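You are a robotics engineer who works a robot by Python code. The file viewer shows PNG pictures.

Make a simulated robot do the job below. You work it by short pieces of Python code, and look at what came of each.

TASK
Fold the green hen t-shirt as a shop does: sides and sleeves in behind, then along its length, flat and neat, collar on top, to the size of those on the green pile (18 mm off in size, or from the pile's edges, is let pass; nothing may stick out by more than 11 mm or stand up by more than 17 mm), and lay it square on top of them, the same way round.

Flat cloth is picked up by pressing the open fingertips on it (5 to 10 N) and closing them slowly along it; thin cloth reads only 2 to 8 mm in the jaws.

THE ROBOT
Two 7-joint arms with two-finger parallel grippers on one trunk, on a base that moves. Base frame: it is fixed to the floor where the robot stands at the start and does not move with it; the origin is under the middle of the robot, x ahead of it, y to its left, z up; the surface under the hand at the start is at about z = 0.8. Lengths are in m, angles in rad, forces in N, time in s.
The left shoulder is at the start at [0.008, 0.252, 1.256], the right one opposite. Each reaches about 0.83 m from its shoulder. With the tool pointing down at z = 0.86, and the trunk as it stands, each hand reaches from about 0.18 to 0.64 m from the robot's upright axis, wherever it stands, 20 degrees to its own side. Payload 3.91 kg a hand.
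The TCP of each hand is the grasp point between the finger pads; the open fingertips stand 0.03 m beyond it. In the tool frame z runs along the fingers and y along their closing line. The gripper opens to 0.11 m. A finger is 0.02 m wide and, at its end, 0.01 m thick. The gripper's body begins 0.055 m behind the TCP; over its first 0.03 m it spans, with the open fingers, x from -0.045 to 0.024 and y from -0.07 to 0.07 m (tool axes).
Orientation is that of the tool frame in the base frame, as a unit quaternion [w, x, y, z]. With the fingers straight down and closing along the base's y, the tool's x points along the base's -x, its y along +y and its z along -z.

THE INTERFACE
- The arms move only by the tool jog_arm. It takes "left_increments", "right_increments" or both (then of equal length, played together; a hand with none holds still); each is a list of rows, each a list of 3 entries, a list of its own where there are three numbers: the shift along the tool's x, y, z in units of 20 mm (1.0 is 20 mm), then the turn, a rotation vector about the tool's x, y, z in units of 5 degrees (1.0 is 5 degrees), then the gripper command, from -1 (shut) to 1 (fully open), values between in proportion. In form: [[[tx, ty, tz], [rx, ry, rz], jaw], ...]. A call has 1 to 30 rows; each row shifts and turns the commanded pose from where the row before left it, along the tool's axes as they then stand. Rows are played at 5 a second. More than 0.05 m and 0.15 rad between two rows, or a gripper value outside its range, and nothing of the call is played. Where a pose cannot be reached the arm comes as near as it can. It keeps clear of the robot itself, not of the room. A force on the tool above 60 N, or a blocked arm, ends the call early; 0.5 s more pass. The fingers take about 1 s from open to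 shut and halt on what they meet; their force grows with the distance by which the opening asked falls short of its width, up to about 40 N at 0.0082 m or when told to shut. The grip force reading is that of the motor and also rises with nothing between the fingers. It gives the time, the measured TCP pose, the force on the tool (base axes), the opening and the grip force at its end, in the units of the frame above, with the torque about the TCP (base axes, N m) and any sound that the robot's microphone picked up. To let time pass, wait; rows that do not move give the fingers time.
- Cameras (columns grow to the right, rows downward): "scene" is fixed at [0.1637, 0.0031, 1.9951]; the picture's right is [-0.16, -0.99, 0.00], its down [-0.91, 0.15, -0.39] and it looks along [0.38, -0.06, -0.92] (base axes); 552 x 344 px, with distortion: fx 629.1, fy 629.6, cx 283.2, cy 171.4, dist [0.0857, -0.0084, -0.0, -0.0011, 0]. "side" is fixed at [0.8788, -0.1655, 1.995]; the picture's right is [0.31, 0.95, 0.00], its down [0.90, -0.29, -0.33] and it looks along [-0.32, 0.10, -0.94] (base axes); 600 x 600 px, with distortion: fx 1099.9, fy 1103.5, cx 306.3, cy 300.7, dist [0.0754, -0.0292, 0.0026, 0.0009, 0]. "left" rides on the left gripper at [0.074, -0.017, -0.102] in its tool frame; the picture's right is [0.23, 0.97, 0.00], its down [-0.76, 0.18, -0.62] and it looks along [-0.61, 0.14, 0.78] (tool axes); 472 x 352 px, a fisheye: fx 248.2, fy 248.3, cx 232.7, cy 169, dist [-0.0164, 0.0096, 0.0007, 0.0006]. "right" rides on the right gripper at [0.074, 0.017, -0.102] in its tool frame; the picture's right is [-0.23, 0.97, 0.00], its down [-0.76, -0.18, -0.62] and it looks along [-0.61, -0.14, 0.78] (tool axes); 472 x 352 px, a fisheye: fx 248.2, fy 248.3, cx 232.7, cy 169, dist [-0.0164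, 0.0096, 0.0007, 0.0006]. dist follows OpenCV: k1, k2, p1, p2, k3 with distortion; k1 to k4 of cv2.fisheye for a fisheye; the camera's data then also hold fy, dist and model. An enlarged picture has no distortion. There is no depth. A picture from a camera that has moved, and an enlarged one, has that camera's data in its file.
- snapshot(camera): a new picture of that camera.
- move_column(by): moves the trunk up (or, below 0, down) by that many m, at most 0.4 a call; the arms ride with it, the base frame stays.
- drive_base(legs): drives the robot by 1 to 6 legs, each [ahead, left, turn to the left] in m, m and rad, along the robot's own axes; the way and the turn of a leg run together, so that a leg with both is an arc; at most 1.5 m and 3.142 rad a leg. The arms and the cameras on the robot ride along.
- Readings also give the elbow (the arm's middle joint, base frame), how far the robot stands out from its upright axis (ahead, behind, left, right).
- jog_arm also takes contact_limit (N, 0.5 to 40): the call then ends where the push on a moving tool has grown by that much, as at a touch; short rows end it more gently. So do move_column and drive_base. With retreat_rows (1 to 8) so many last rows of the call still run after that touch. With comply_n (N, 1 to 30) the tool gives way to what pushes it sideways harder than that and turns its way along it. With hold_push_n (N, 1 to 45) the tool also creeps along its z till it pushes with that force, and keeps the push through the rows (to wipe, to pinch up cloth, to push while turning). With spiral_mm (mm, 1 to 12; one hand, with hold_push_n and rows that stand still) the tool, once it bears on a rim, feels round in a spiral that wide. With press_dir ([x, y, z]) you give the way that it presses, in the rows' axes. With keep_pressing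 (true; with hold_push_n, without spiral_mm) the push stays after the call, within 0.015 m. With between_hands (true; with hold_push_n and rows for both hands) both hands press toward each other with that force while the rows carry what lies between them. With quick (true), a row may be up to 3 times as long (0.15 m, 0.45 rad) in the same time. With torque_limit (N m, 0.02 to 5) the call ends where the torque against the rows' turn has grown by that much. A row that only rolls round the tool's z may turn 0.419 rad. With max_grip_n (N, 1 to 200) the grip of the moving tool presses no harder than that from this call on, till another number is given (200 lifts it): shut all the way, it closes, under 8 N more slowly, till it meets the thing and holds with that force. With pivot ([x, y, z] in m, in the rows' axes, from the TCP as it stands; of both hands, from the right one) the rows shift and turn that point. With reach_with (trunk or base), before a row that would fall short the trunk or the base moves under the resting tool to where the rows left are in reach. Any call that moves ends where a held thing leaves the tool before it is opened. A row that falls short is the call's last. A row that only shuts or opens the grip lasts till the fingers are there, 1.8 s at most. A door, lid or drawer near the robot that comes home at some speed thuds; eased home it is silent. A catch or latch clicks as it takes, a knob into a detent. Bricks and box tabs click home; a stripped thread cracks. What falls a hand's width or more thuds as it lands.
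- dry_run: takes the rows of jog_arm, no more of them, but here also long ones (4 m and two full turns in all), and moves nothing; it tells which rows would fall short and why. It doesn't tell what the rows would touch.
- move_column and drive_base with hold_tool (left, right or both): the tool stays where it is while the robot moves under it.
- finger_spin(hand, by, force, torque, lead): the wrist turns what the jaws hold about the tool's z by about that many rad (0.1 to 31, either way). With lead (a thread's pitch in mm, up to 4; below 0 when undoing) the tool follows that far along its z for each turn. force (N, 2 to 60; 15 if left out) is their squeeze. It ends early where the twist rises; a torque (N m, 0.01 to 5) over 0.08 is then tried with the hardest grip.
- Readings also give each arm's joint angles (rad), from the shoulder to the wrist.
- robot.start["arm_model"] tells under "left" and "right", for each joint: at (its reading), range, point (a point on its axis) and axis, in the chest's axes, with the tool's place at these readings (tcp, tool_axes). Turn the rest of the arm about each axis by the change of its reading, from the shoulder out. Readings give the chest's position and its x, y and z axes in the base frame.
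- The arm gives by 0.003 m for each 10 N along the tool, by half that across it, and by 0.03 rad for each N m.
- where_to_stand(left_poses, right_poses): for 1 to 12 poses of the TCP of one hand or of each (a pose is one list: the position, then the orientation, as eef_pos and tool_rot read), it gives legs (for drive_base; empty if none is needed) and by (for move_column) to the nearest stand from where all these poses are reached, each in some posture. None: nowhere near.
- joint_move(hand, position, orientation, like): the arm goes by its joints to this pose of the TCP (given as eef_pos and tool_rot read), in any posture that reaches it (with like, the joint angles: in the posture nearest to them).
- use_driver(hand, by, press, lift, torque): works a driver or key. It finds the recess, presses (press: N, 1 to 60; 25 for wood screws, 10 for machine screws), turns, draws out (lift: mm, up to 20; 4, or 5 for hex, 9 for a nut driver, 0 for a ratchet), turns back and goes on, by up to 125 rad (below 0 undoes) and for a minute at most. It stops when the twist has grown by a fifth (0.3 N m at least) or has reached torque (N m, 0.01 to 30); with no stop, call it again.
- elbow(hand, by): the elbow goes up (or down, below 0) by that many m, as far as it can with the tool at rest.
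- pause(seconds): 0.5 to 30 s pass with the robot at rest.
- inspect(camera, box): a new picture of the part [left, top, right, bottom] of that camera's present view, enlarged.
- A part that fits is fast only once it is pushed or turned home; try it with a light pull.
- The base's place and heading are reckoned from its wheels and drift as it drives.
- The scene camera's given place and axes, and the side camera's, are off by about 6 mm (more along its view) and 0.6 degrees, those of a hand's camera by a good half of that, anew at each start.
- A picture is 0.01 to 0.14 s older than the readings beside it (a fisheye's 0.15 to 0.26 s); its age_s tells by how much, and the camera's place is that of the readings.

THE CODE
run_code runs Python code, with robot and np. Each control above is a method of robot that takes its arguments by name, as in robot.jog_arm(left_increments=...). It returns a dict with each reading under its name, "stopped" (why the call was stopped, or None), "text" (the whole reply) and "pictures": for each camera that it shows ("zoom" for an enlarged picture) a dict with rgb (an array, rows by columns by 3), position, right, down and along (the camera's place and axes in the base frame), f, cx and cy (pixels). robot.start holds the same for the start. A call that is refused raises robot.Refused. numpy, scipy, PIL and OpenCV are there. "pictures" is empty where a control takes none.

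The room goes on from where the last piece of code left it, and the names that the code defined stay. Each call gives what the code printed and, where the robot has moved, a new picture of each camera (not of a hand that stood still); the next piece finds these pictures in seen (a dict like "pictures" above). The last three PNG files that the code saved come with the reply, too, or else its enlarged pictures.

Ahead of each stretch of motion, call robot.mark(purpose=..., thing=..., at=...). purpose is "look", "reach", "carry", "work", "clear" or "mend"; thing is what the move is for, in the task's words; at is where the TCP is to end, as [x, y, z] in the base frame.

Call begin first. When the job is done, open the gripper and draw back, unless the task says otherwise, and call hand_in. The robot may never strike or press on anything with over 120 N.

Request:
begin()

```text
The code runs in /workdir/runs/start0.
time_s: 0.0
left_eef_pos: [0.5624, 0.2252, 1.0419]
left_tool_rot: [0.003, -0.004, 1.0, -0.002]
left_contact_force: [0.0, 0.0, 0.0]
left_moment: [0.0, 0.0, 0.0]
left_gripper_width: 0.11
left_gripper_force: 0.1
left_joint angles: [1.557, 0.539, -1.363, 1.248, 1.4, -1.639, 0.695]
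left_elbow: [0.3051, 0.3981, 1.2139]
right_eef_pos: [0.3261, -0.1702, 1.0932]
right_tool_rot: [-0.004, 0.003, 1.0, -0.001]
right_contact_force: [0.0, 0.0, 0.0]
right_moment: [0.0, 0.0, 0.0]
right_gripper_width: 0.11
right_gripper_force: 0.1
right_joint angles: [1.662, 0.796, -1.414, 2.248, -1.52, 1.689, -1.684]
right_elbow: [0.261, -0.469, 1.2459]
trunk travel left (down, up): [-0.509, 0.005]
robot x, y, heading: [0.0033, -0.0018, 0.002]
stands out: [0.61, 0.28, 0.47, 0.54]
chest position: [-0.0123, -0.0001, 1.2585]
chest axes: [[0.9894, 0.0, -0.1453], [0.0, 1.0, 0.0], [0.1453, 0.0, 0.9894]]
at 0 s; pictures: scene, right, left, side
```

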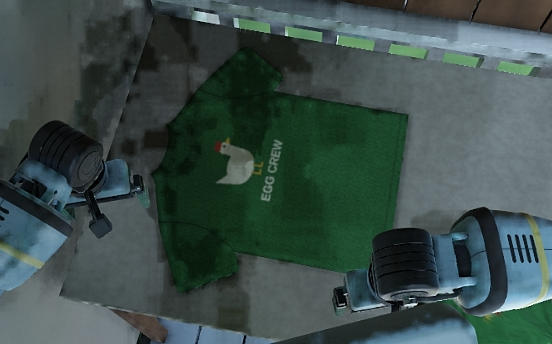

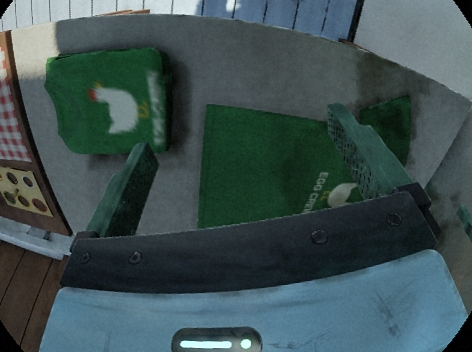

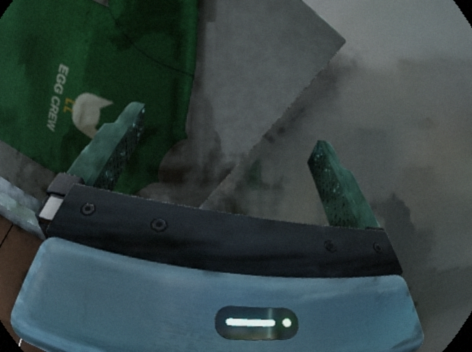

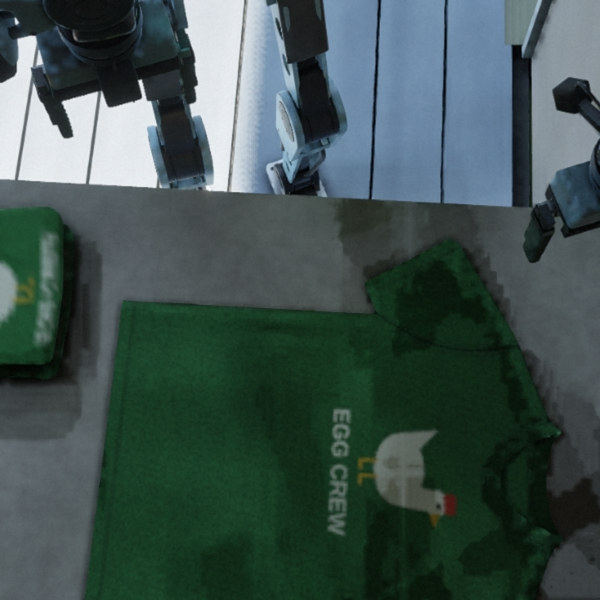

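```python
import cv2, json
from PIL import Image
S=robot.start
print(S.keys())
for k,v in S.items():
    if k not in('pictures',): print(k, v if k!='text' else '')
for c,p in S['pictures'].items():
    print(c,{k:(v if k!='rgb' else v.shape) for k,v in p.items()})
for c in ['scene','side','right']:
    im=S['pictures'][c]['rgb']
    Image.fromarray(im).resize((im.shape[1]*2,im.shape[0]*2),Image.LANCZOS).save(f'{c}0.png')
```

```text
dict_keys(['stopped', 'text', 'time_s', 'left_eef_pos', 'left_tool_rot', 'left_contact_force', 'left_moment', 'left_gripper_width', 'left_gripper_force', 'left_joint angles', 'left_elbow', 'right_eef_pos', 'right_tool_rot', 'right_contact_force', 'right_moment', 'right_gripper_width', 'right_gripper_force', 'right_joint angles', 'right_elbow', 'trunk travel left (down, up)', 'robot x, y, heading', 'stands out', 'chest position', 'chest axes', 'pictures', 'arm_model'])
stopped None
text 
time_s 0.0
left_eef_pos [0.5624, 0.2252, 1.0419]
left_tool_rot [0.003, -0.004, 1.0, -0.002]
left_contact_force [0.0, 0.0, 0.0]
left_moment [0.0, 0.0, 0.0]
left_gripper_width 0.11
left_gripper_force 0.1
left_joint angles [1.557, 0.539, -1.363, 1.248, 1.4, -1.639, 0.695]
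left_elbow [0.3051, 0.3981, 1.2139]
right_eef_pos [0.3261, -0.1702, 1.0932]
right_tool_rot [-0.004, 0.003, 1.0, -0.001]
right_contact_force [0.0, 0.0, 0.0]
right_moment [0.0, 0.0, 0.0]
right_gripper_width 0.11
right_gripper_force 0.1
right_joint angles [1.662, 0.796, -1.414, 2.248, -1.52, 1.689, -1.684]
right_elbow [0.261, -0.469, 1.2459]
trunk travel left (down, up) [-0.509, 0.005]
robot x, y, heading [0.0033, -0.0018, 0.002]
stands out [0.61, 0.28, 0.47, 0.54]
chest position [-0.0123, -0.0001, 1.2585]
chest axes [[0.9894, 0.0, -0.1453], [0.0, 1.0, 0.0], [0.1453, 0.0, 0.9894]]
arm_model {'left': {'at': [1.55701, 0.53931, -1.36258, 1.24791, 1.39906, -1.63834, 0.69516], 'range': [[-1.15192, 2.96706], [-0.40143, 2.56563], [-2.56563, 2.56563], [0.03491, 2.51327], [-2.86234, 2.86234], [-2.00713, 2.00713], [-3.00197, 3.00197]], 'point': [[0.02, 0.182, 0.0], [0.02, 0.252, 0.0], [0.1057, 0.3033, -0.0012], [0.3207, 0.3977, 0.0021], [0.4142, 0.3581, 0.0181], [0.5711, 0.2258, 0.0568], [0.5795, 0.2256, 0.0025]], 'axis': [[0.0, -1.0, 0.0], [0.0138, 0.0, 0.9999], [-0.858, -0.5135, 0.0118], [0.0926, -0.1773, -0.9798], [-0.7514, 0.6332, -0.1856], [-0.6279, -0.7726, -0.0939], [-0.1517, 0.0032, 0.9884]], 'slides': [False, False, False, False, False, False, False], 'tcp': [0.6, 0.2252, -0.131], 'tool_axes': [[-0.9884, -0.0074, -0.1517], [-0.0068, 1.0, -0.0043], [0.1517, -0.0032, -0.9884]]}, 'right': {'at': [1.66103, 0.79674, -1.41319, 2.24886, -1.52018, 1.68896, -1.68372], 'range': [[-1.15192, 2.96706], [-0.40143, 2.56563], [-2.56563, 2.56563], [0.03491, 2.51327], [-2.86234, 2.86234], [-2.00713, 2.00713], [-3.00197, 3.00197]], 'point': [[0.02, -0.182, 0.0], [0.02, -0.252, 0.0], [0.0895, -0.3234, 0.0063], [0.2724, -0.4692, 0.0276], [0.3115, -0.376, 0.0461], [0.3323, -0.17, 0.0737], [0.34,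 -0.1701, 0.0192]], 'axis': [[0.0, -1.0, 0.0], [0.0901, 0.0, -0.9959], [0.6963, -0.715, 0.063], [-0.2007, -0.1097, 0.9735], [0.1, 0.9862, 0.1318], [-0.9834, 0.1181, -0.1375], [0.1384, -0.0013, -0.9904]], 'slides': [False, False, False, False, False, False, False], 'tcp': [0.3586, -0.1702, -0.1145], 'tool_axes': [[-0.9904, 0.0055, -0.1384], [0.0056, 1.0, -0.0005], [0.1384, -0.0013, -0.9904]]}}
scene {'position': array([0.1637, 0.0031, 1.9951]), 'right': array([-0.1626, -0.9867,  0.    ]), 'down': array([-0.9098,  0.1499, -0.387 ]), 'along': array([ 0.3818, -0.0629, -0.9221]), 'f': 629.1, 'cx': 283.2, 'cy': 171.4, 'fy': 629.6, 'dist': array([ 0.0857, -0.0084, -0.    , -0.0011,  0.    ]), 'model': 'radial', 'age_s': 0.112, 'rgb': (344, 552, 3)}
right {'position': array([ 0.2522, -0.1518,  1.1954]), 'right': array([ 0.2314,  0.9729, -0.0045]), 'down': array([ 0.7652, -0.1792,  0.6184]), 'along': array([ 0.6008, -0.1465, -0.7859]), 'f': 248.2, 'cx': 232.7, 'cy': 169.0, 'fy': 248.3, 'dist': array([-0.0164,  0.0096,  0.0007,  0.0006]), 'model': 'fisheye', 'age_s': 0.177, 'rgb': (352, 472, 3)}
left {'position': array([0.4881, 0.2075, 1.1426]), 'right': array([-0.2352,  0.9719, -0.0058]), 'down': array([0.7561, 0.1867, 0.6273]), 'along': array([ 0.6108,  0.1432, -0.7787]), 'f': 248.2, 'cx': 232.7, 'cy': 169.0, 'fy': 248.3, 'dist': array([-0.0164,  0.0096,  0.0007,  0.0006]), 'model': 'fisheye', 'age_s': 0.171, 'rgb': (352, 472, 3)}
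side {'position': array([ 0.8788, -0.1655,  1.995 ]), 'right': array([0.3053, 0.9523, 0.    ]), 'down': array([ 0.8973, -0.2877, -0.3349]), 'along': array([-0.3189,  0.1022, -0.9423]), 'f': 1099.9, 'cx': 306.3, 'cy': 300.7, 'fy': 1103.5, 'dist': array([ 0.0754, -0.0292,  0.0026,  0.0009,  0.    ]), 'model': 'radial', 'age_s': 0.108, 'rgb': (600, 600, 3)}
at 0 s; pictures: scene0.png, side0.png, right0.png
```

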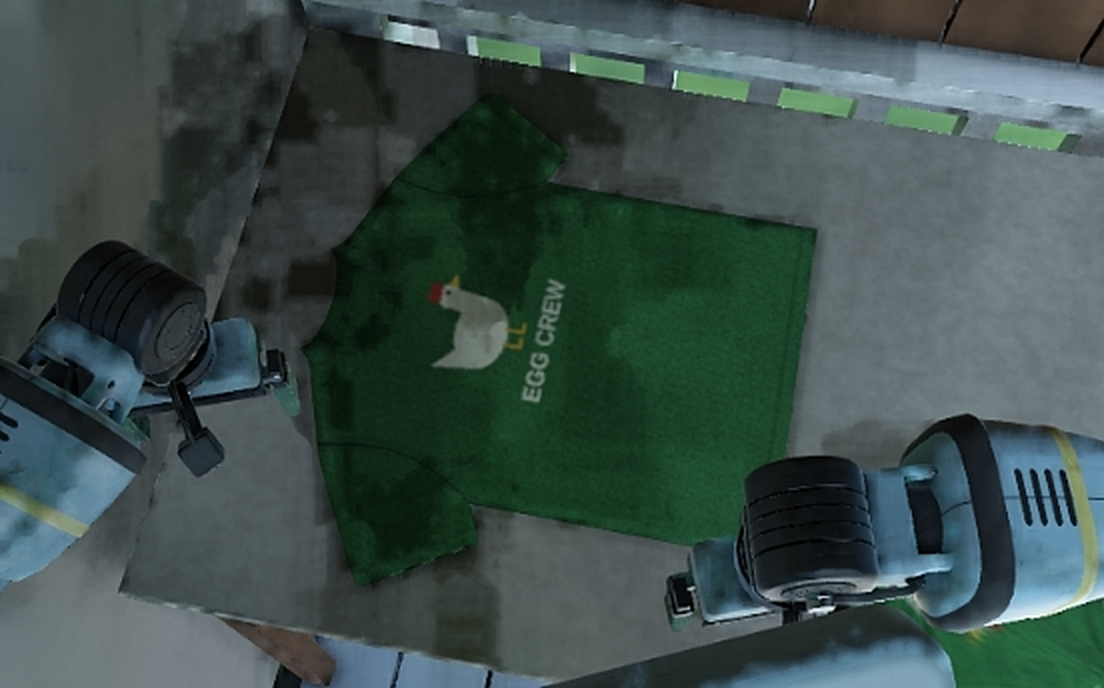

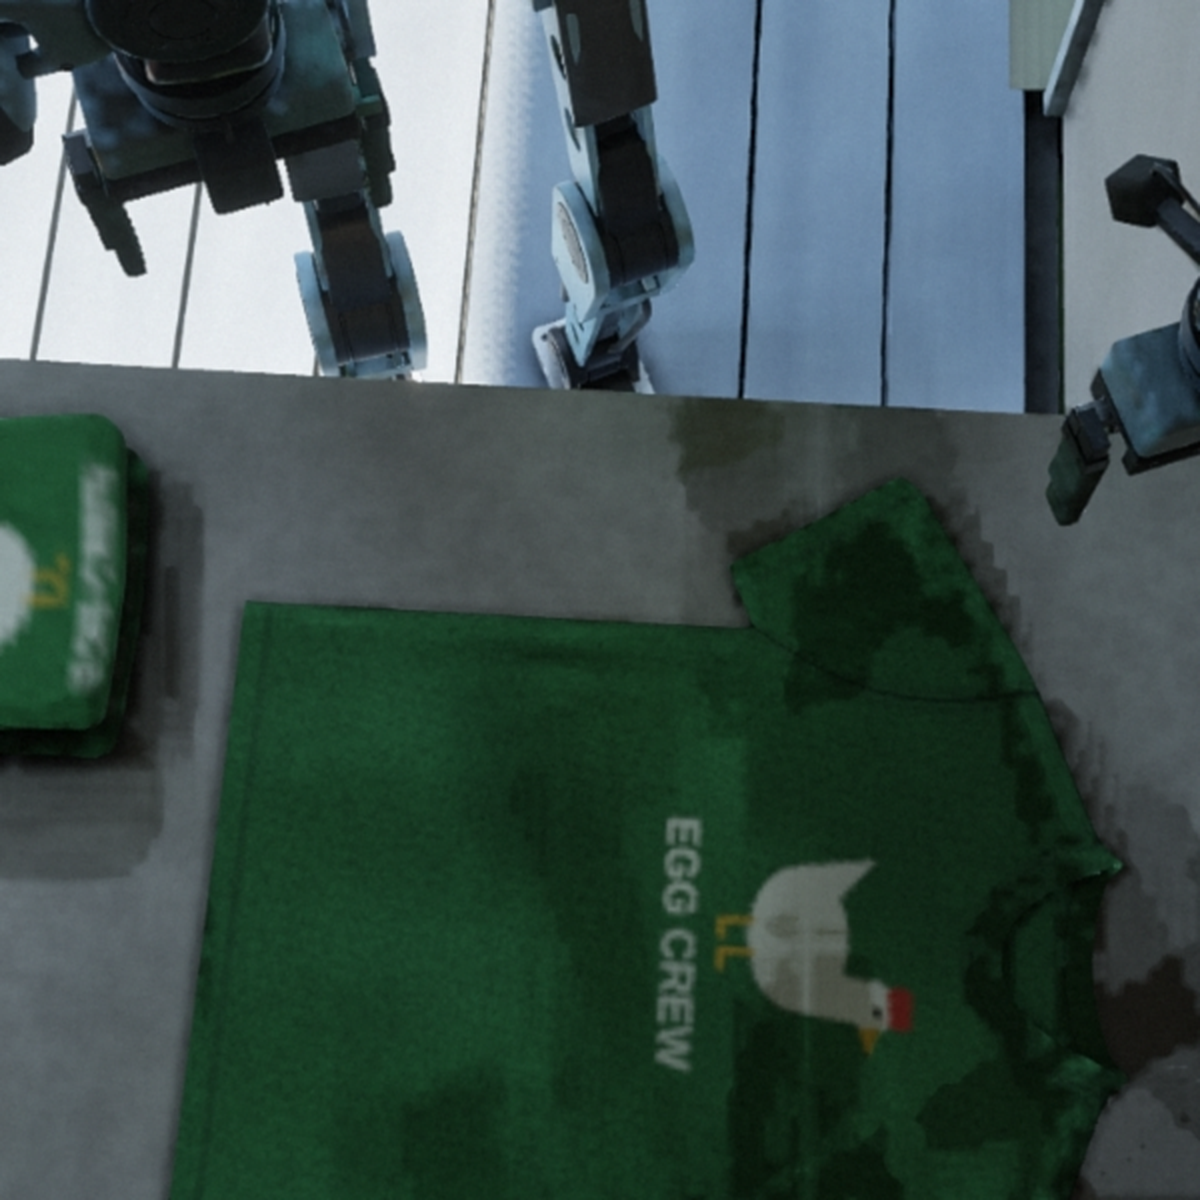

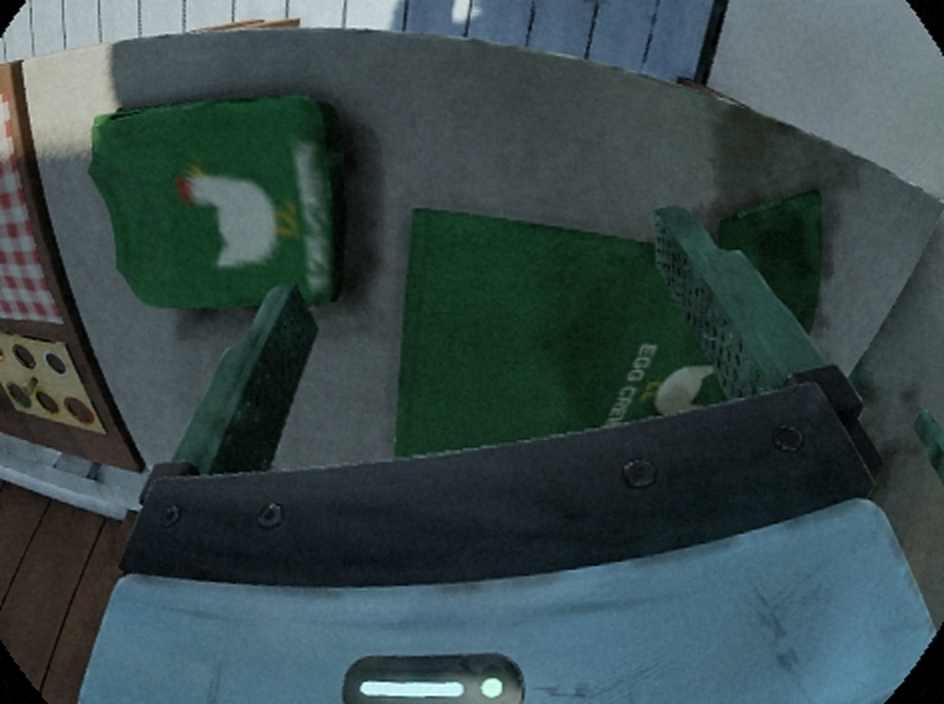

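```python
def proj(p,P):
    P=np.asarray(P,float); sh=P.shape[:-1]; P=P.reshape(-1,3)
    d=P-np.array(p['position'])
    X=d@np.array(p['right']);Y=d@np.array(p['down']);Z=d@np.array(p['along'])
    f=p['f'];fy=p.get('fy',f);dist=p.get('dist',None);model=p.get('model',None)
    if model=='fisheye':
        r=np.hypot(X,Y);th=np.arctan2(r,Z);k=dist
        td=th*(1+k[0]*th**2+k[1]*th**4+k[2]*th**6+k[3]*th**8)
        s=td/np.maximum(r,1e-9);u=X*s;v=Y*s
    else:
        x=X/Z;y=Y/Z
        if dist is not None and len(dist)>=4:
            k1,k2,p1,p2=dist[:4];k3=dist[4] if len(dist)>4 else 0
            r2=x*x+y*y;g=1+k1*r2+k2*r2**2+k3*r2**3
            u=x*g+2*p1*x*y+p2*(r2+2*x*x);v=y*g+p1*(r2+2*y*y)+2*p2*x*y
        else:u,v=x,y
        u=np.where(Z>0,u,1e3)
    return np.stack([u*f+p['cx'],v*fy+p['cy']],-1).reshape(*sh,2)
def ray(p,uv):
    uv=np.asarray(uv,float).reshape(-1,1,2)
    K=np.array([[p['f'],0,p['cx']],[0,p.get('fy',p['f']),p['cy']],[0,0,1]])
    if p.get('model')=='fisheye': n=cv2.fisheye.undistortPoints(uv,K,np.array(p['dist'],float))
    elif p.get('dist') is not None: n=cv2.undistortPoints(uv,K,np.array(p['dist'],float))
    else: n=cv2.undistortPoints(uv,K,None)
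    n=n.reshape(-1,2)
    d=n[:,:1]*np.array(p['right'])+n[:,1:]*np.array(p['down'])+np.array(p['along'])
    return d/np.linalg.norm(d,axis=1,keepdims=True)
def hit(p,uv,z):
    d=ray(p,uv);o=np.array(p['position']);t=(z-o[2])/d[:,2]
    return o+d*t[:,None]
def ortho(p,z,x0=0.1,x1=1.0,y0=-0.75,y1=0.45,res=0.001,grid=True,gain=1.5,step=0.05):
    xs=np.arange(x1,x0,-res);ys=np.arange(y1,y0,-res)
    X,Y=np.meshgrid(xs,ys,indexing='ij')
    uv=proj(p,np.stack([X,Y,np.full_like(X,z)],-1)).astype(np.float32)
    im=cv2.remap(p['rgb'],uv[...,0],uv[...,1],cv2.INTER_CUBIC)
    im=np.clip(im.astype(float)*gain,0,255).astype(np.uint8)
    if grid:
        ov=im.copy()
        for x in np.arange(np.ceil(x0/step)*step,x1,step):
            r=int(round((x1-x)/res));cv2.line(ov,(0,r),(im.shape[1],r),(255,255,0),1)
        for y in np.arange(np.ceil(y0/step)*step,y1,step):
            c=int(round((y1-y)/res));cv2.line(ov,(c,0),(c,im.shape[0]),(255,255,0),1)
        im=cv2.addWeighted(im,0.8,ov,0.2,0)
        for x in np.arange(np.ceil(x0/step)*step,x1,step):
            r=int(round((x1-x)/res));cv2.putText(im,f'{x:.2f}',(2,r-2),0,0.4,(255,255,0),1)
        for y in np.arange(np.ceil(y0/step)*step,y1,step):
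            c=int(round((y1-y)/res));cv2.putText(im,f'{y:.2f}',(c+2,12),0,0.4,(255,255,0),1)
    return im
def save(n,im): Image.fromarray(im).save(n)
P0=S['pictures']
for c in ['scene','side','right']: save(f'o_{c}.png',ortho(P0[c],0.8))
```

```text
at 0 s; pictures: o_scene.png, o_side.png, o_right.png
```

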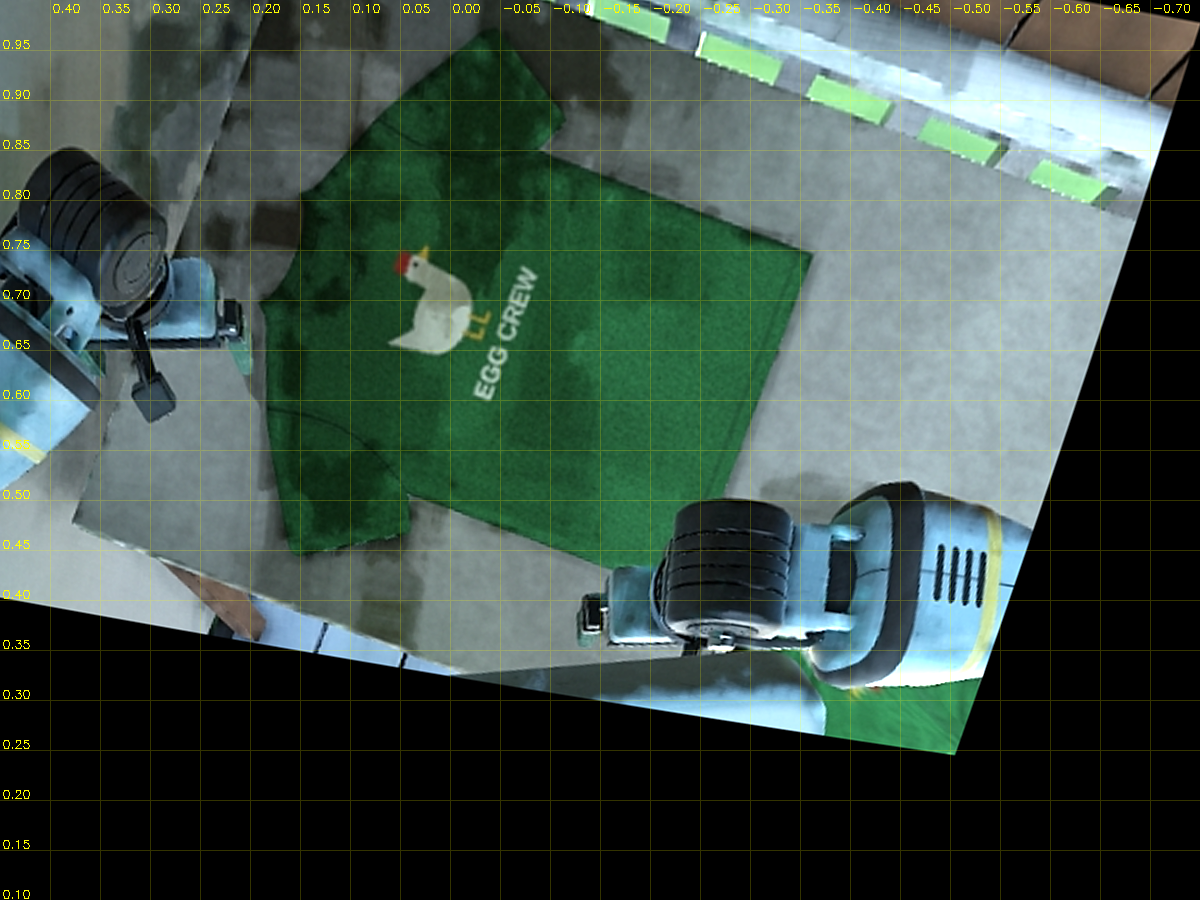

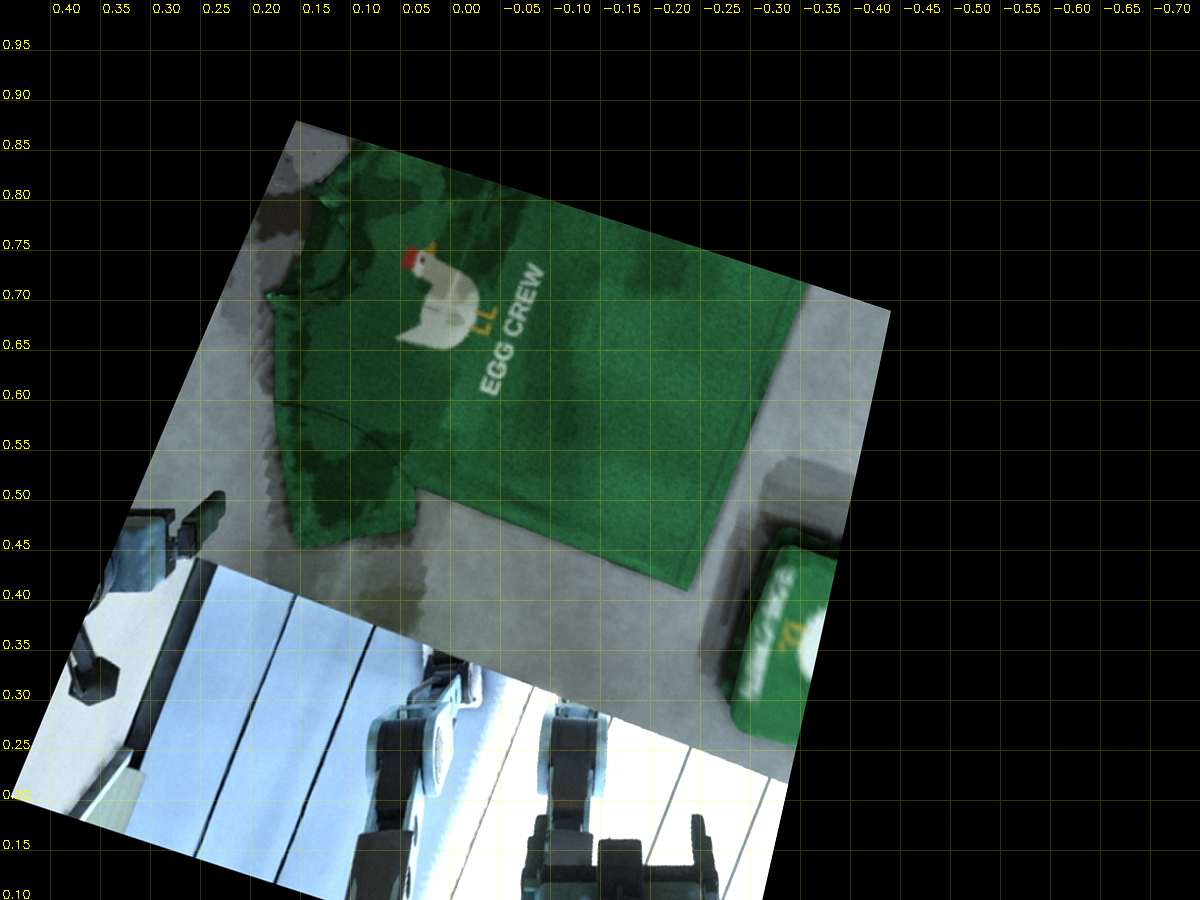

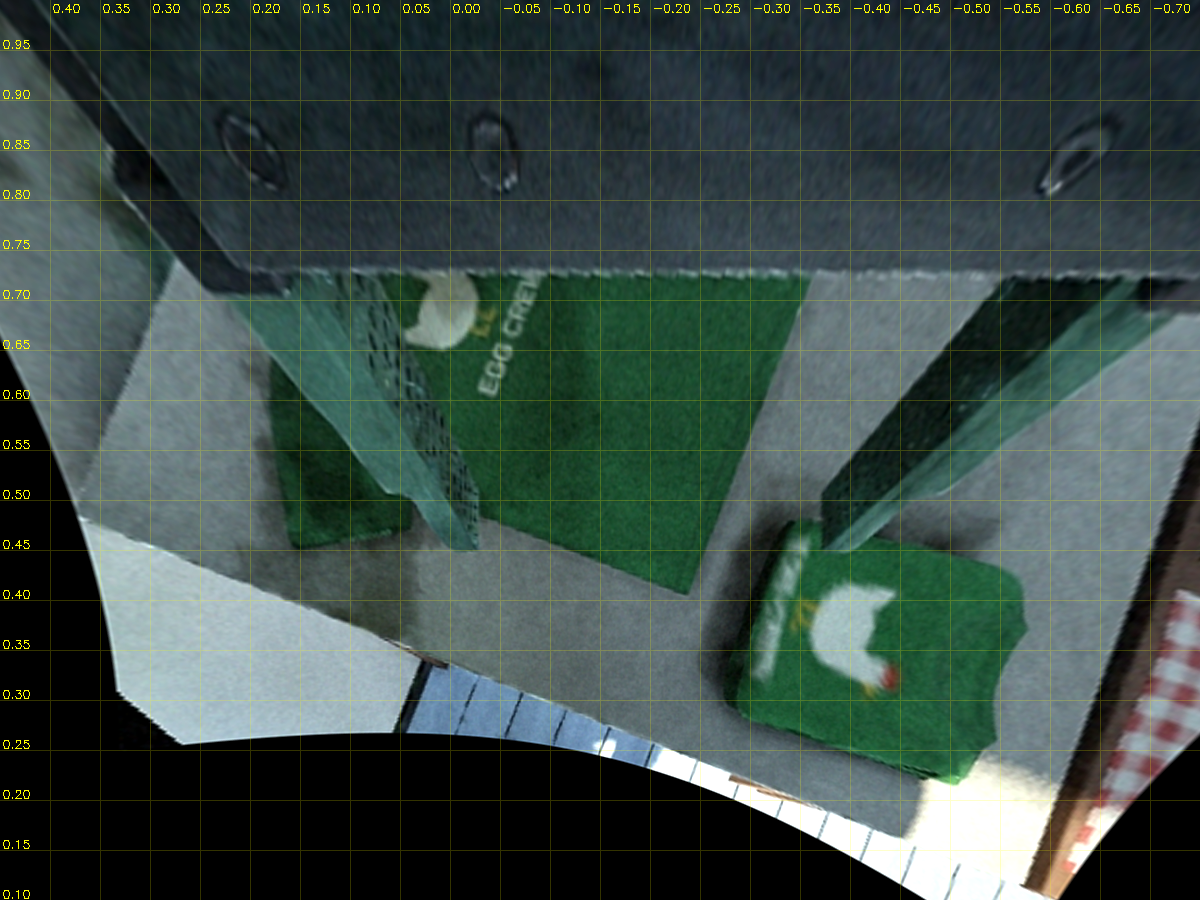

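```python
z1=robot.inspect(camera='side',box=[440,380,600,600])['pictures']['zoom']
z2=robot.inspect(camera='right',box=[20,20,200,180])['pictures']['zoom']
z3=robot.inspect(camera='side',box=[0,180,200,400])['pictures']['zoom']
for z in (z1,z2,z3): print({k:(v if k!='rgb' else v.shape) for k,v in z.items()})
def br(im,g=1.8): return np.clip(im.astype(float)*g,0,255).astype(np.uint8)
save('z1.png',br(z1['rgb'],2.5));save('z2.png',br(z2['rgb']));save('z3.png',br(z3['rgb'],2.2))
```

```text
{'position': array([ 0.8788, -0.1655,  1.995 ]), 'right': array([0.3053, 0.9523, 0.    ]), 'down': array([ 0.8973, -0.2877, -0.3349]), 'along': array([-0.3189,  0.1022, -0.9423]), 'f': 3035.5, 'cx': -246.0, 'cy': -216.3, 'age_s': 0.108, 'rgb': (600, 600, 3)}
{'position': array([ 0.2522, -0.1518,  1.1954]), 'right': array([ 0.2314,  0.9729, -0.0045]), 'down': array([ 0.7652, -0.1792,  0.6184]), 'along': array([ 0.6008, -0.1465, -0.7859]), 'f': 363.3, 'cx': 519.9, 'cy': 406.9, 'age_s': 0.177, 'rgb': (472, 472, 3)}
{'position': array([ 0.8788, -0.1655,  1.995 ]), 'right': array([0.3053, 0.9523, 0.    ]), 'down': array([ 0.8973, -0.2877, -0.3349]), 'along': array([-0.3189,  0.1022, -0.9423]), 'f': 3012.9, 'cx': 839.5, 'cy': 329.3, 'age_s': 0.108, 'rgb': (600, 600, 3)}
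at 0 s; pictures: z1.png, z2.png, z3.png
```

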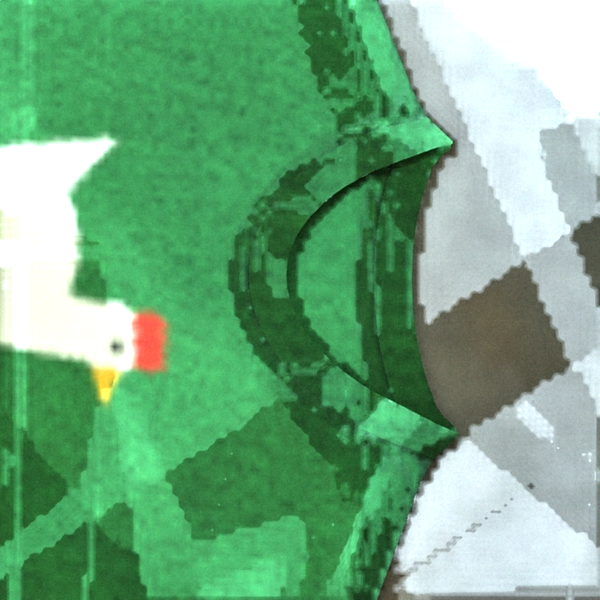

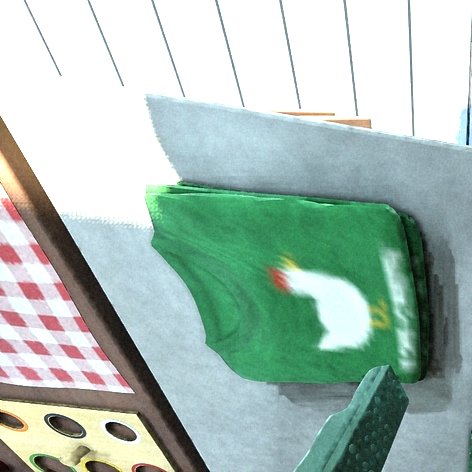

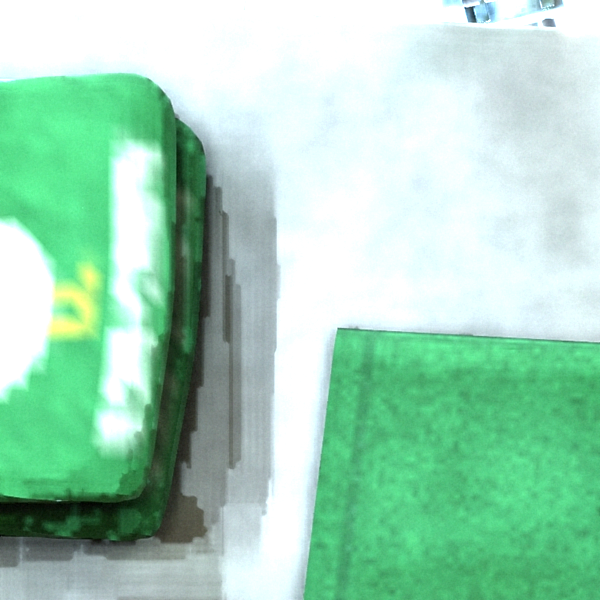

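```python
save('z2.png',cv2.resize(z2['rgb'],None,fx=2,fy=2,interpolation=cv2.INTER_CUBIC))
z4=robot.inspect(camera='side',box=[0,195,100,295])['pictures']['zoom']
z5=robot.inspect(camera='side',box=[0,295,100,395])['pictures']['zoom']
save('z3.png',np.hstack([z4['rgb'],z5['rgb']]))
z6=robot.inspect(camera='left',box=[150,0,472,250])['pictures']['zoom']
save('z1.png',cv2.resize(z6['rgb'],None,fx=2,fy=2,interpolation=cv2.INTER_CUBIC))
```

```text
at 0 s; pictures: z2.png, z3.png, z1.png
```

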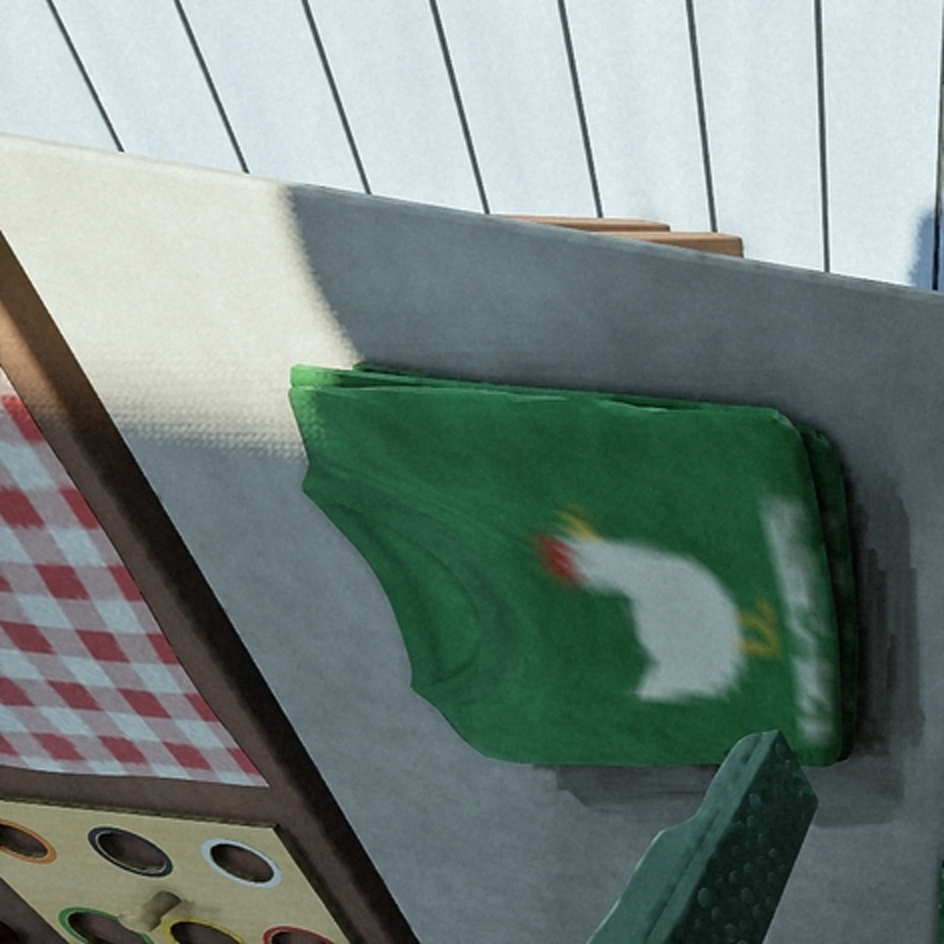

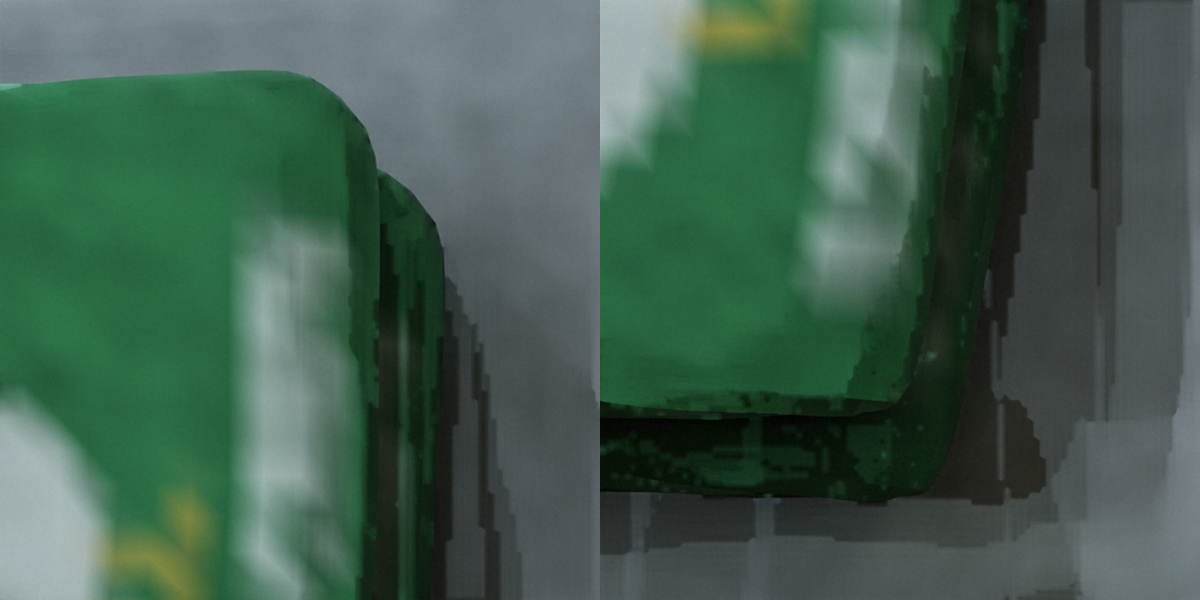

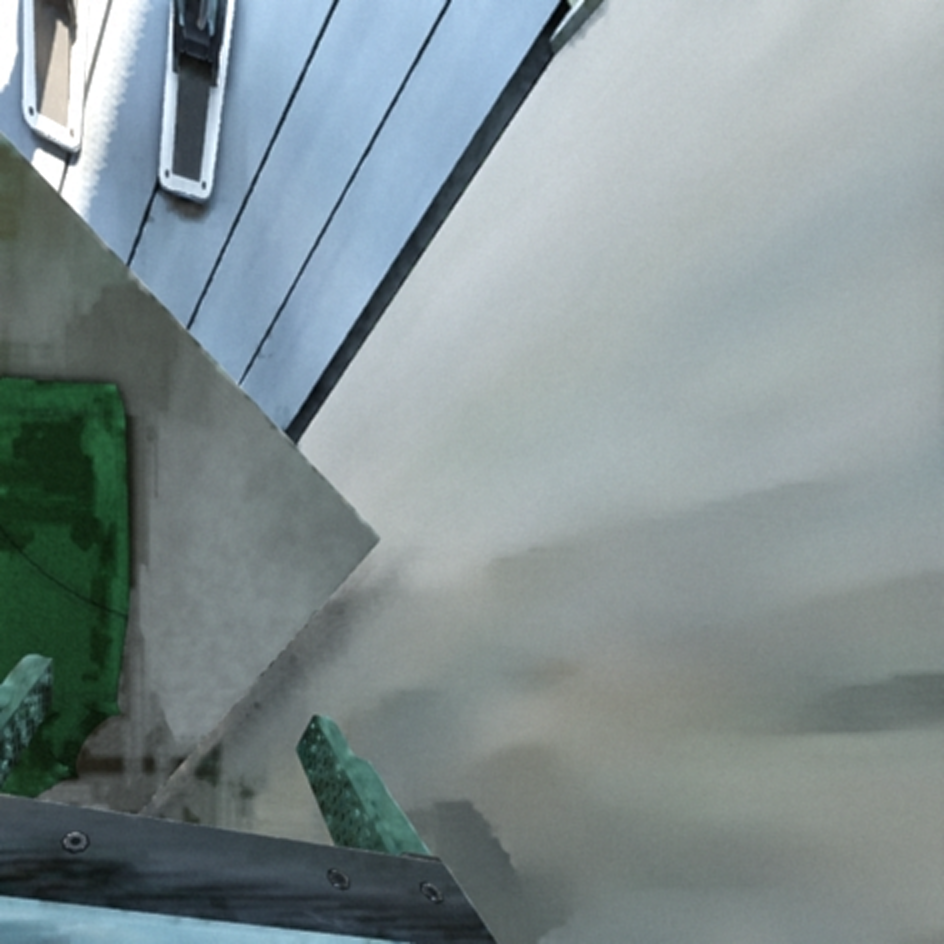

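```python
e=hit(P0['side'],[[0,179.5],[530,207]],0.8);print(e, np.degrees(np.arctan2(*(e[1]-e[0])[:2])))
w=hit(P0['side'],[[512,50],[512,205],[531,60],[531,205]],0.0);print(w)
TH=np.radians(-21.0)
RT=np.array([[np.cos(TH),-np.sin(TH),0],[np.sin(TH),np.cos(TH),0],[0,0,1]])
def t2b(p): return np.asarray(p,float)@RT.T
def b2t(p): return np.asarray(p,float)@RT
print(b2t(e));print('wall',b2t(w)); 
print(b2t(hit(z6,np.array([[285,432],[555,5]])/2,0)))
def orthoT(p,z,x0=0.25,x1=1.0,y0=-0.55,y1=0.6,res=0.001,grid=True,gain=1.5,step=0.05):
    q=dict(p)
    for k in('position','right','down','along'): q[k]=b2t(p[k])
    return ortho(q,z,x0,x1,y0,y1,res,grid,gain,step)
for c in ['scene','side']: save(f'o_{c}.png',orthoT(P0[c],0.8))
a=orthoT(z2,0.85,0.3,0.65,-0.5,-0.1,0.0005,gain=1.2,step=0.02);b=orthoT(z3,0.85,0.3,0.65,-0.5,-0.1,0.0005,gain=1.2,step=0.02)
save('pile.png',np.hstack([a,b]))
```

```text
[[ 0.21677713 -0.33723984  0.8       ]
 [ 0.44328655  0.25232276  0.8       ]] 21.01673070538092
[[-0.19194712  0.6272481   0.        ]
 [ 0.13683795  0.49992709  0.        ]
 [-0.15755652  0.65591433  0.        ]
 [ 0.14831017  0.53549818  0.        ]]
[[ 0.32323484 -0.23715454  0.8       ]
 [ 0.32341926  0.39442328  0.8       ]]
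wall [[-0.40398369  0.51679886  0.        ]
 [-0.05140862  0.51576048  0.        ]
 [-0.38215035  0.55588557  0.        ]
 [-0.05344591  0.55308023  0.        ]]
[[ 0.18803064  0.51513814  0.        ]
 [-0.39200063  0.51141122  0.        ]]
at 0 s; pictures: o_scene.png, o_side.png, pile.png
```

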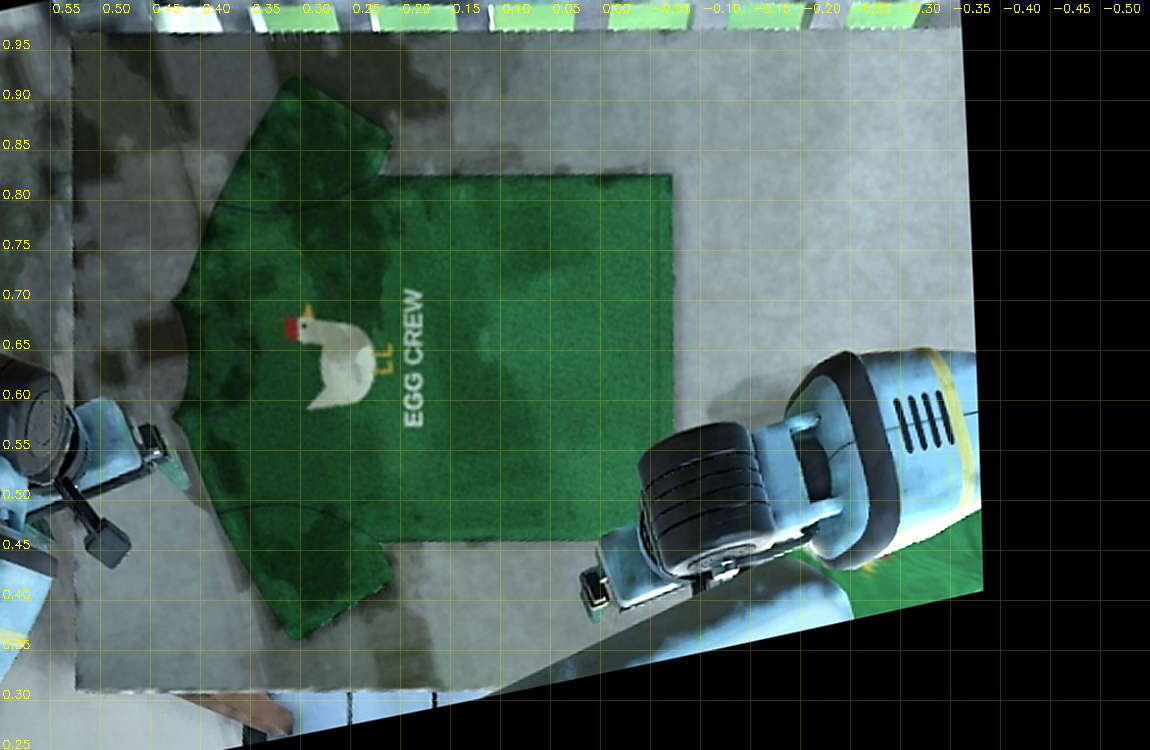

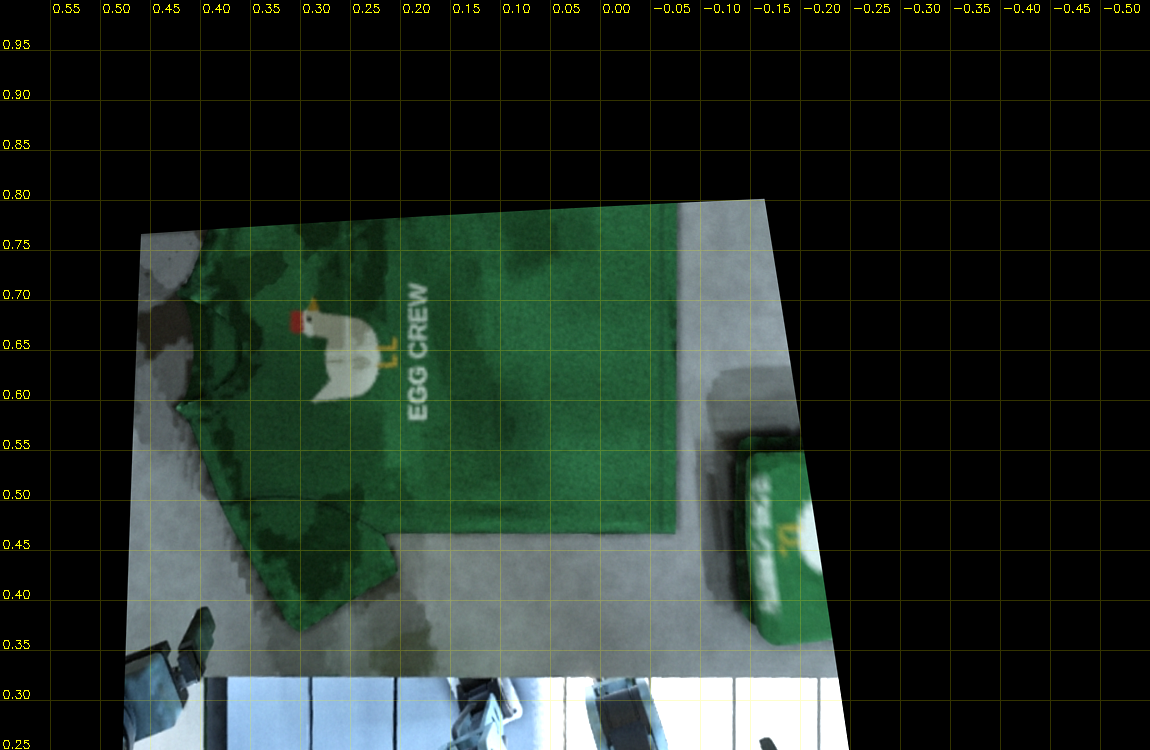

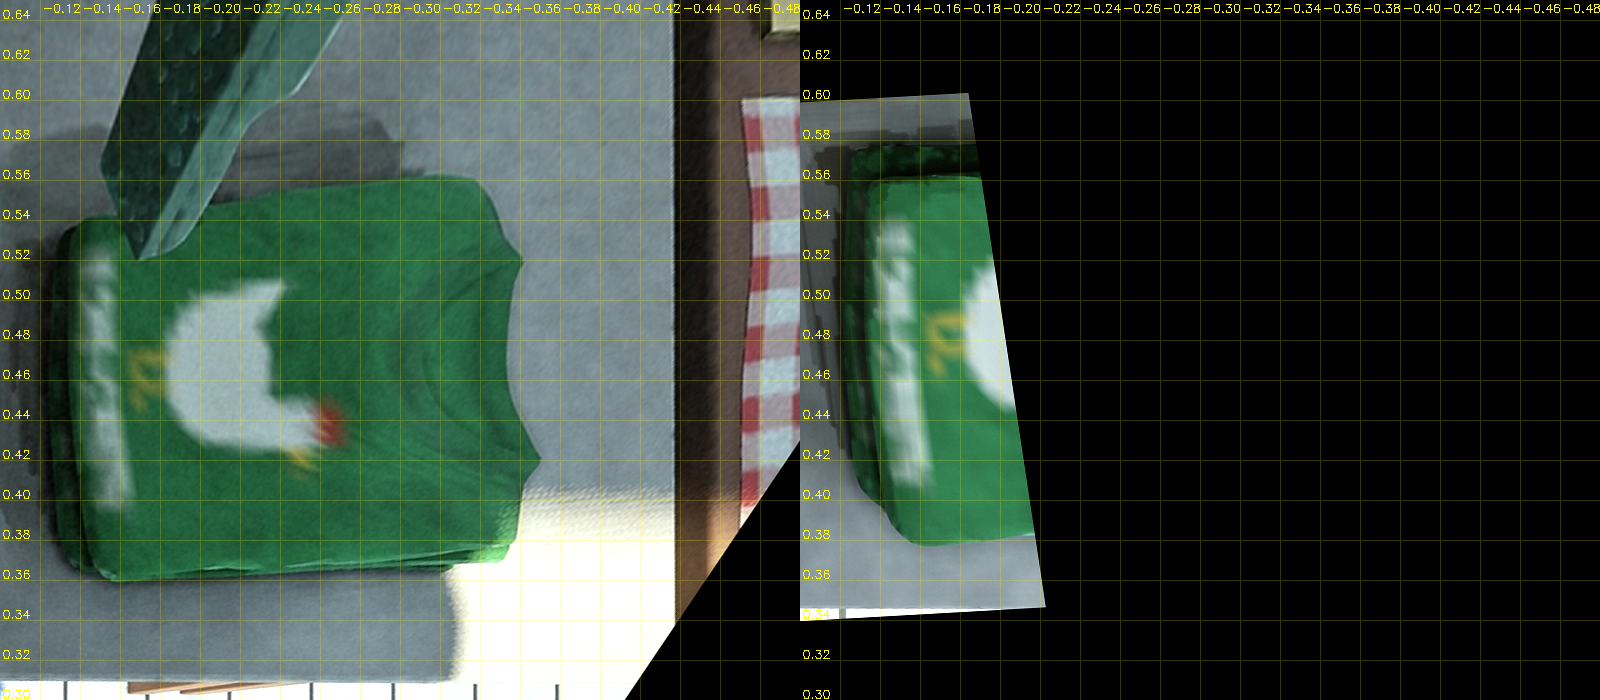

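```python
from scipy.spatial.transform import Rotation as Rot
def q2R(q): return Rot.from_quat([q[1],q[2],q[3],q[0]]).as_matrix()
def R2q(R):
    q=Rot.from_matrix(R).as_quat(); return [float(q[3]),float(q[0]),float(q[1]),float(q[2])]
RD=np.diag([-1.,1,-1])
def Rz(a): return Rot.from_euler('z',a,degrees=True).as_matrix()
def Ry(a): return Rot.from_euler('y',a,degrees=True).as_matrix()
def Rx(a): return Rot.from_euler('x',a,degrees=True).as_matrix()
def poseT(p,yaw,ly=0,lx=0): # table frame; yaw about z, then lean about table y / x
    return t2b(p), RT@Rx(lx)@Ry(ly)@Rz(yaw)@RD
def pl(P): return [float(x) for x in P[0]]+R2q(P[1])
for yl,yr in [(90,-90),(-90,90),(90,90),(-90,-90)]:
    L=[poseT([0.737,0.385,0.83],yl),poseT([0.68,0.385,1.2],yl),poseT([0.38,0.385,0.85],yl)]
    Rr=[poseT([0.737,-0.055,0.83],yr),poseT([0.68,-0.055,1.2],yr),poseT([0.38,-0.055,0.85],yr)]
    r=robot.where_to_stand(left_poses=[pl(p) for p in L],right_poses=[pl(p) for p in Rr])
    print(yl,yr,r['text'])
print(robot.dry_run(left_increments=[[[0,0,5],[0,0,0],1]]))
for uv in [(310,115),(180,150),(305,185)]:
    print([b2t(hit(P0['side'],[uv],z))[0].round(3) for z in (0.05,0.3,0.45)])
print(b2t(hit(z6,np.array([[185,200],[55,150]])/2,0.02)))
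```

```text
90 -90 legs: [[0.225, -0.075, 0.0], [0.0, 0.0, -0.262]]
by: 0.0
-90 90 legs: [[0.225, -0.075, 0.0], [0.0, 0.0, -0.262]]
by: 0.0
90 90 legs: [[0.225, -0.075, 0.0], [0.0, 0.0, -0.262]]
by: 0.0
-90 -90 legs: [[0.225, -0.075, 0.0], [0.0, 0.0, -0.262]]
by: 0.0
{'stopped': None, 'text': 'every row is in reach', 'every row is in reach': '', 'pictures': {}}
[array([-0.202,  0.107,  0.05 ]), array([-0.063,  0.114,  0.3  ]), array([0.021, 0.118, 0.45 ])]
[array([-0.11 , -0.145,  0.05 ]), array([ 0.017, -0.105,  0.3  ]), array([ 0.094, -0.082,  0.45 ])]
[array([-0.048,  0.106,  0.05 ]), array([0.071, 0.113, 0.3  ]), array([0.142, 0.117, 0.45 ])]
[[ 0.0712405   0.14596116  0.02      ]
 [ 0.15738773 -0.06489281  0.02      ]]
at 0 s; pictures: scene, side
```

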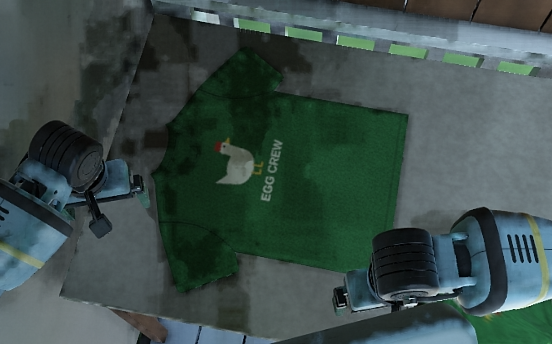

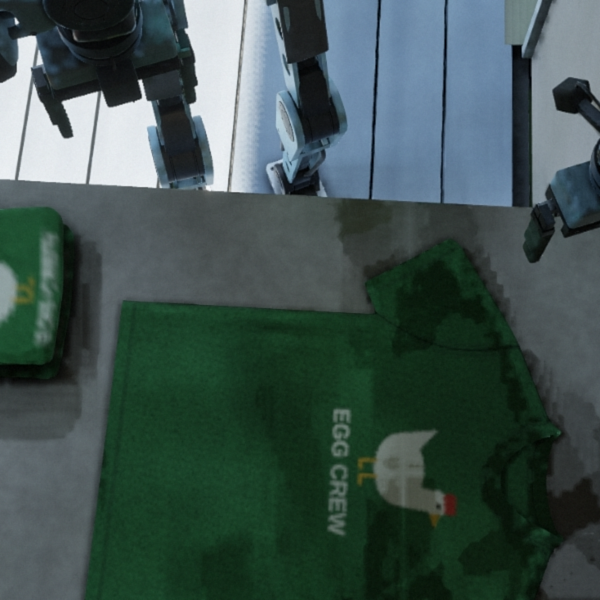

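```python
last=S
def cur(h,r=None):
    r=r or last
    return np.array(r[h+'_eef_pos']),q2R(r[h+'_tool_rot'])
def row(P,Q,j):
    return [list(map(float,P[1].T@(Q[0]-P[0])/0.02)),list(map(float,np.degrees(Rot.from_matrix(P[1].T@Q[1]).as_rotvec())/5)),float(j)]
for d in (0.55,0.6,0.64,0.68,0.72,0.76,0.8):
    Q=(np.array([d,0.30,0.83]),Rz(0)@RD)
    print(d,robot.dry_run(left_increments=[row(cur('left'),Q,1)])['text'])
print(robot.inspect(camera='scene',box=[270,200,552,344])['text'])
```

```text
0.55 every row is in reach
0.6 every row is in reach
0.64 left hand would fall short: row 1 (row 1: the arm is stretched; short by 0.053 m and 0.0 rad; the last pose is in reach with the trunk moved by -0.1 m; with reach_with the robot looks for a place from which the rows are in reach)
0.68 left hand would fall short: row 1 (row 1: the arm is stretched; short by 0.101 m and 0.0 rad; the last pose is in reach with the trunk moved by -0.1 m; with reach_with the robot looks for a place from which the rows are in reach)
0.72 left hand would fall short: row 1 (row 1: the arm is stretched; short by 0.142 m and 0.0 rad; the last pose is in reach with the trunk moved by -0.2 m; with reach_with the robot looks for a place from which the rows are in reach)
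0.76 left hand would fall short: row 1 (row 1: the arm is stretched; short by 0.178 m and 0.0 rad; no clear posture reaches the last pose from here; it does with the base 0.1 m ahead and 0.0 to the left and the trunk moved by -0.15; with reach_with the robot looks for a place from which the rows are in reach)
0.8 left hand would fall short: row 1 (row 1: the arm is stretched; short by 0.214 m and 0.0 rad; no clear posture reaches the last pose from here; it does with the base 0.2 m ahead and 0.0 to the left and the trunk moved by -0.15; with reach_with the robot looks for a place from which the rows are in reach)
1.98 times; it has an f, cx and cy of its own
at 0 s; pictures: scene, side, 021_zoom.png
```

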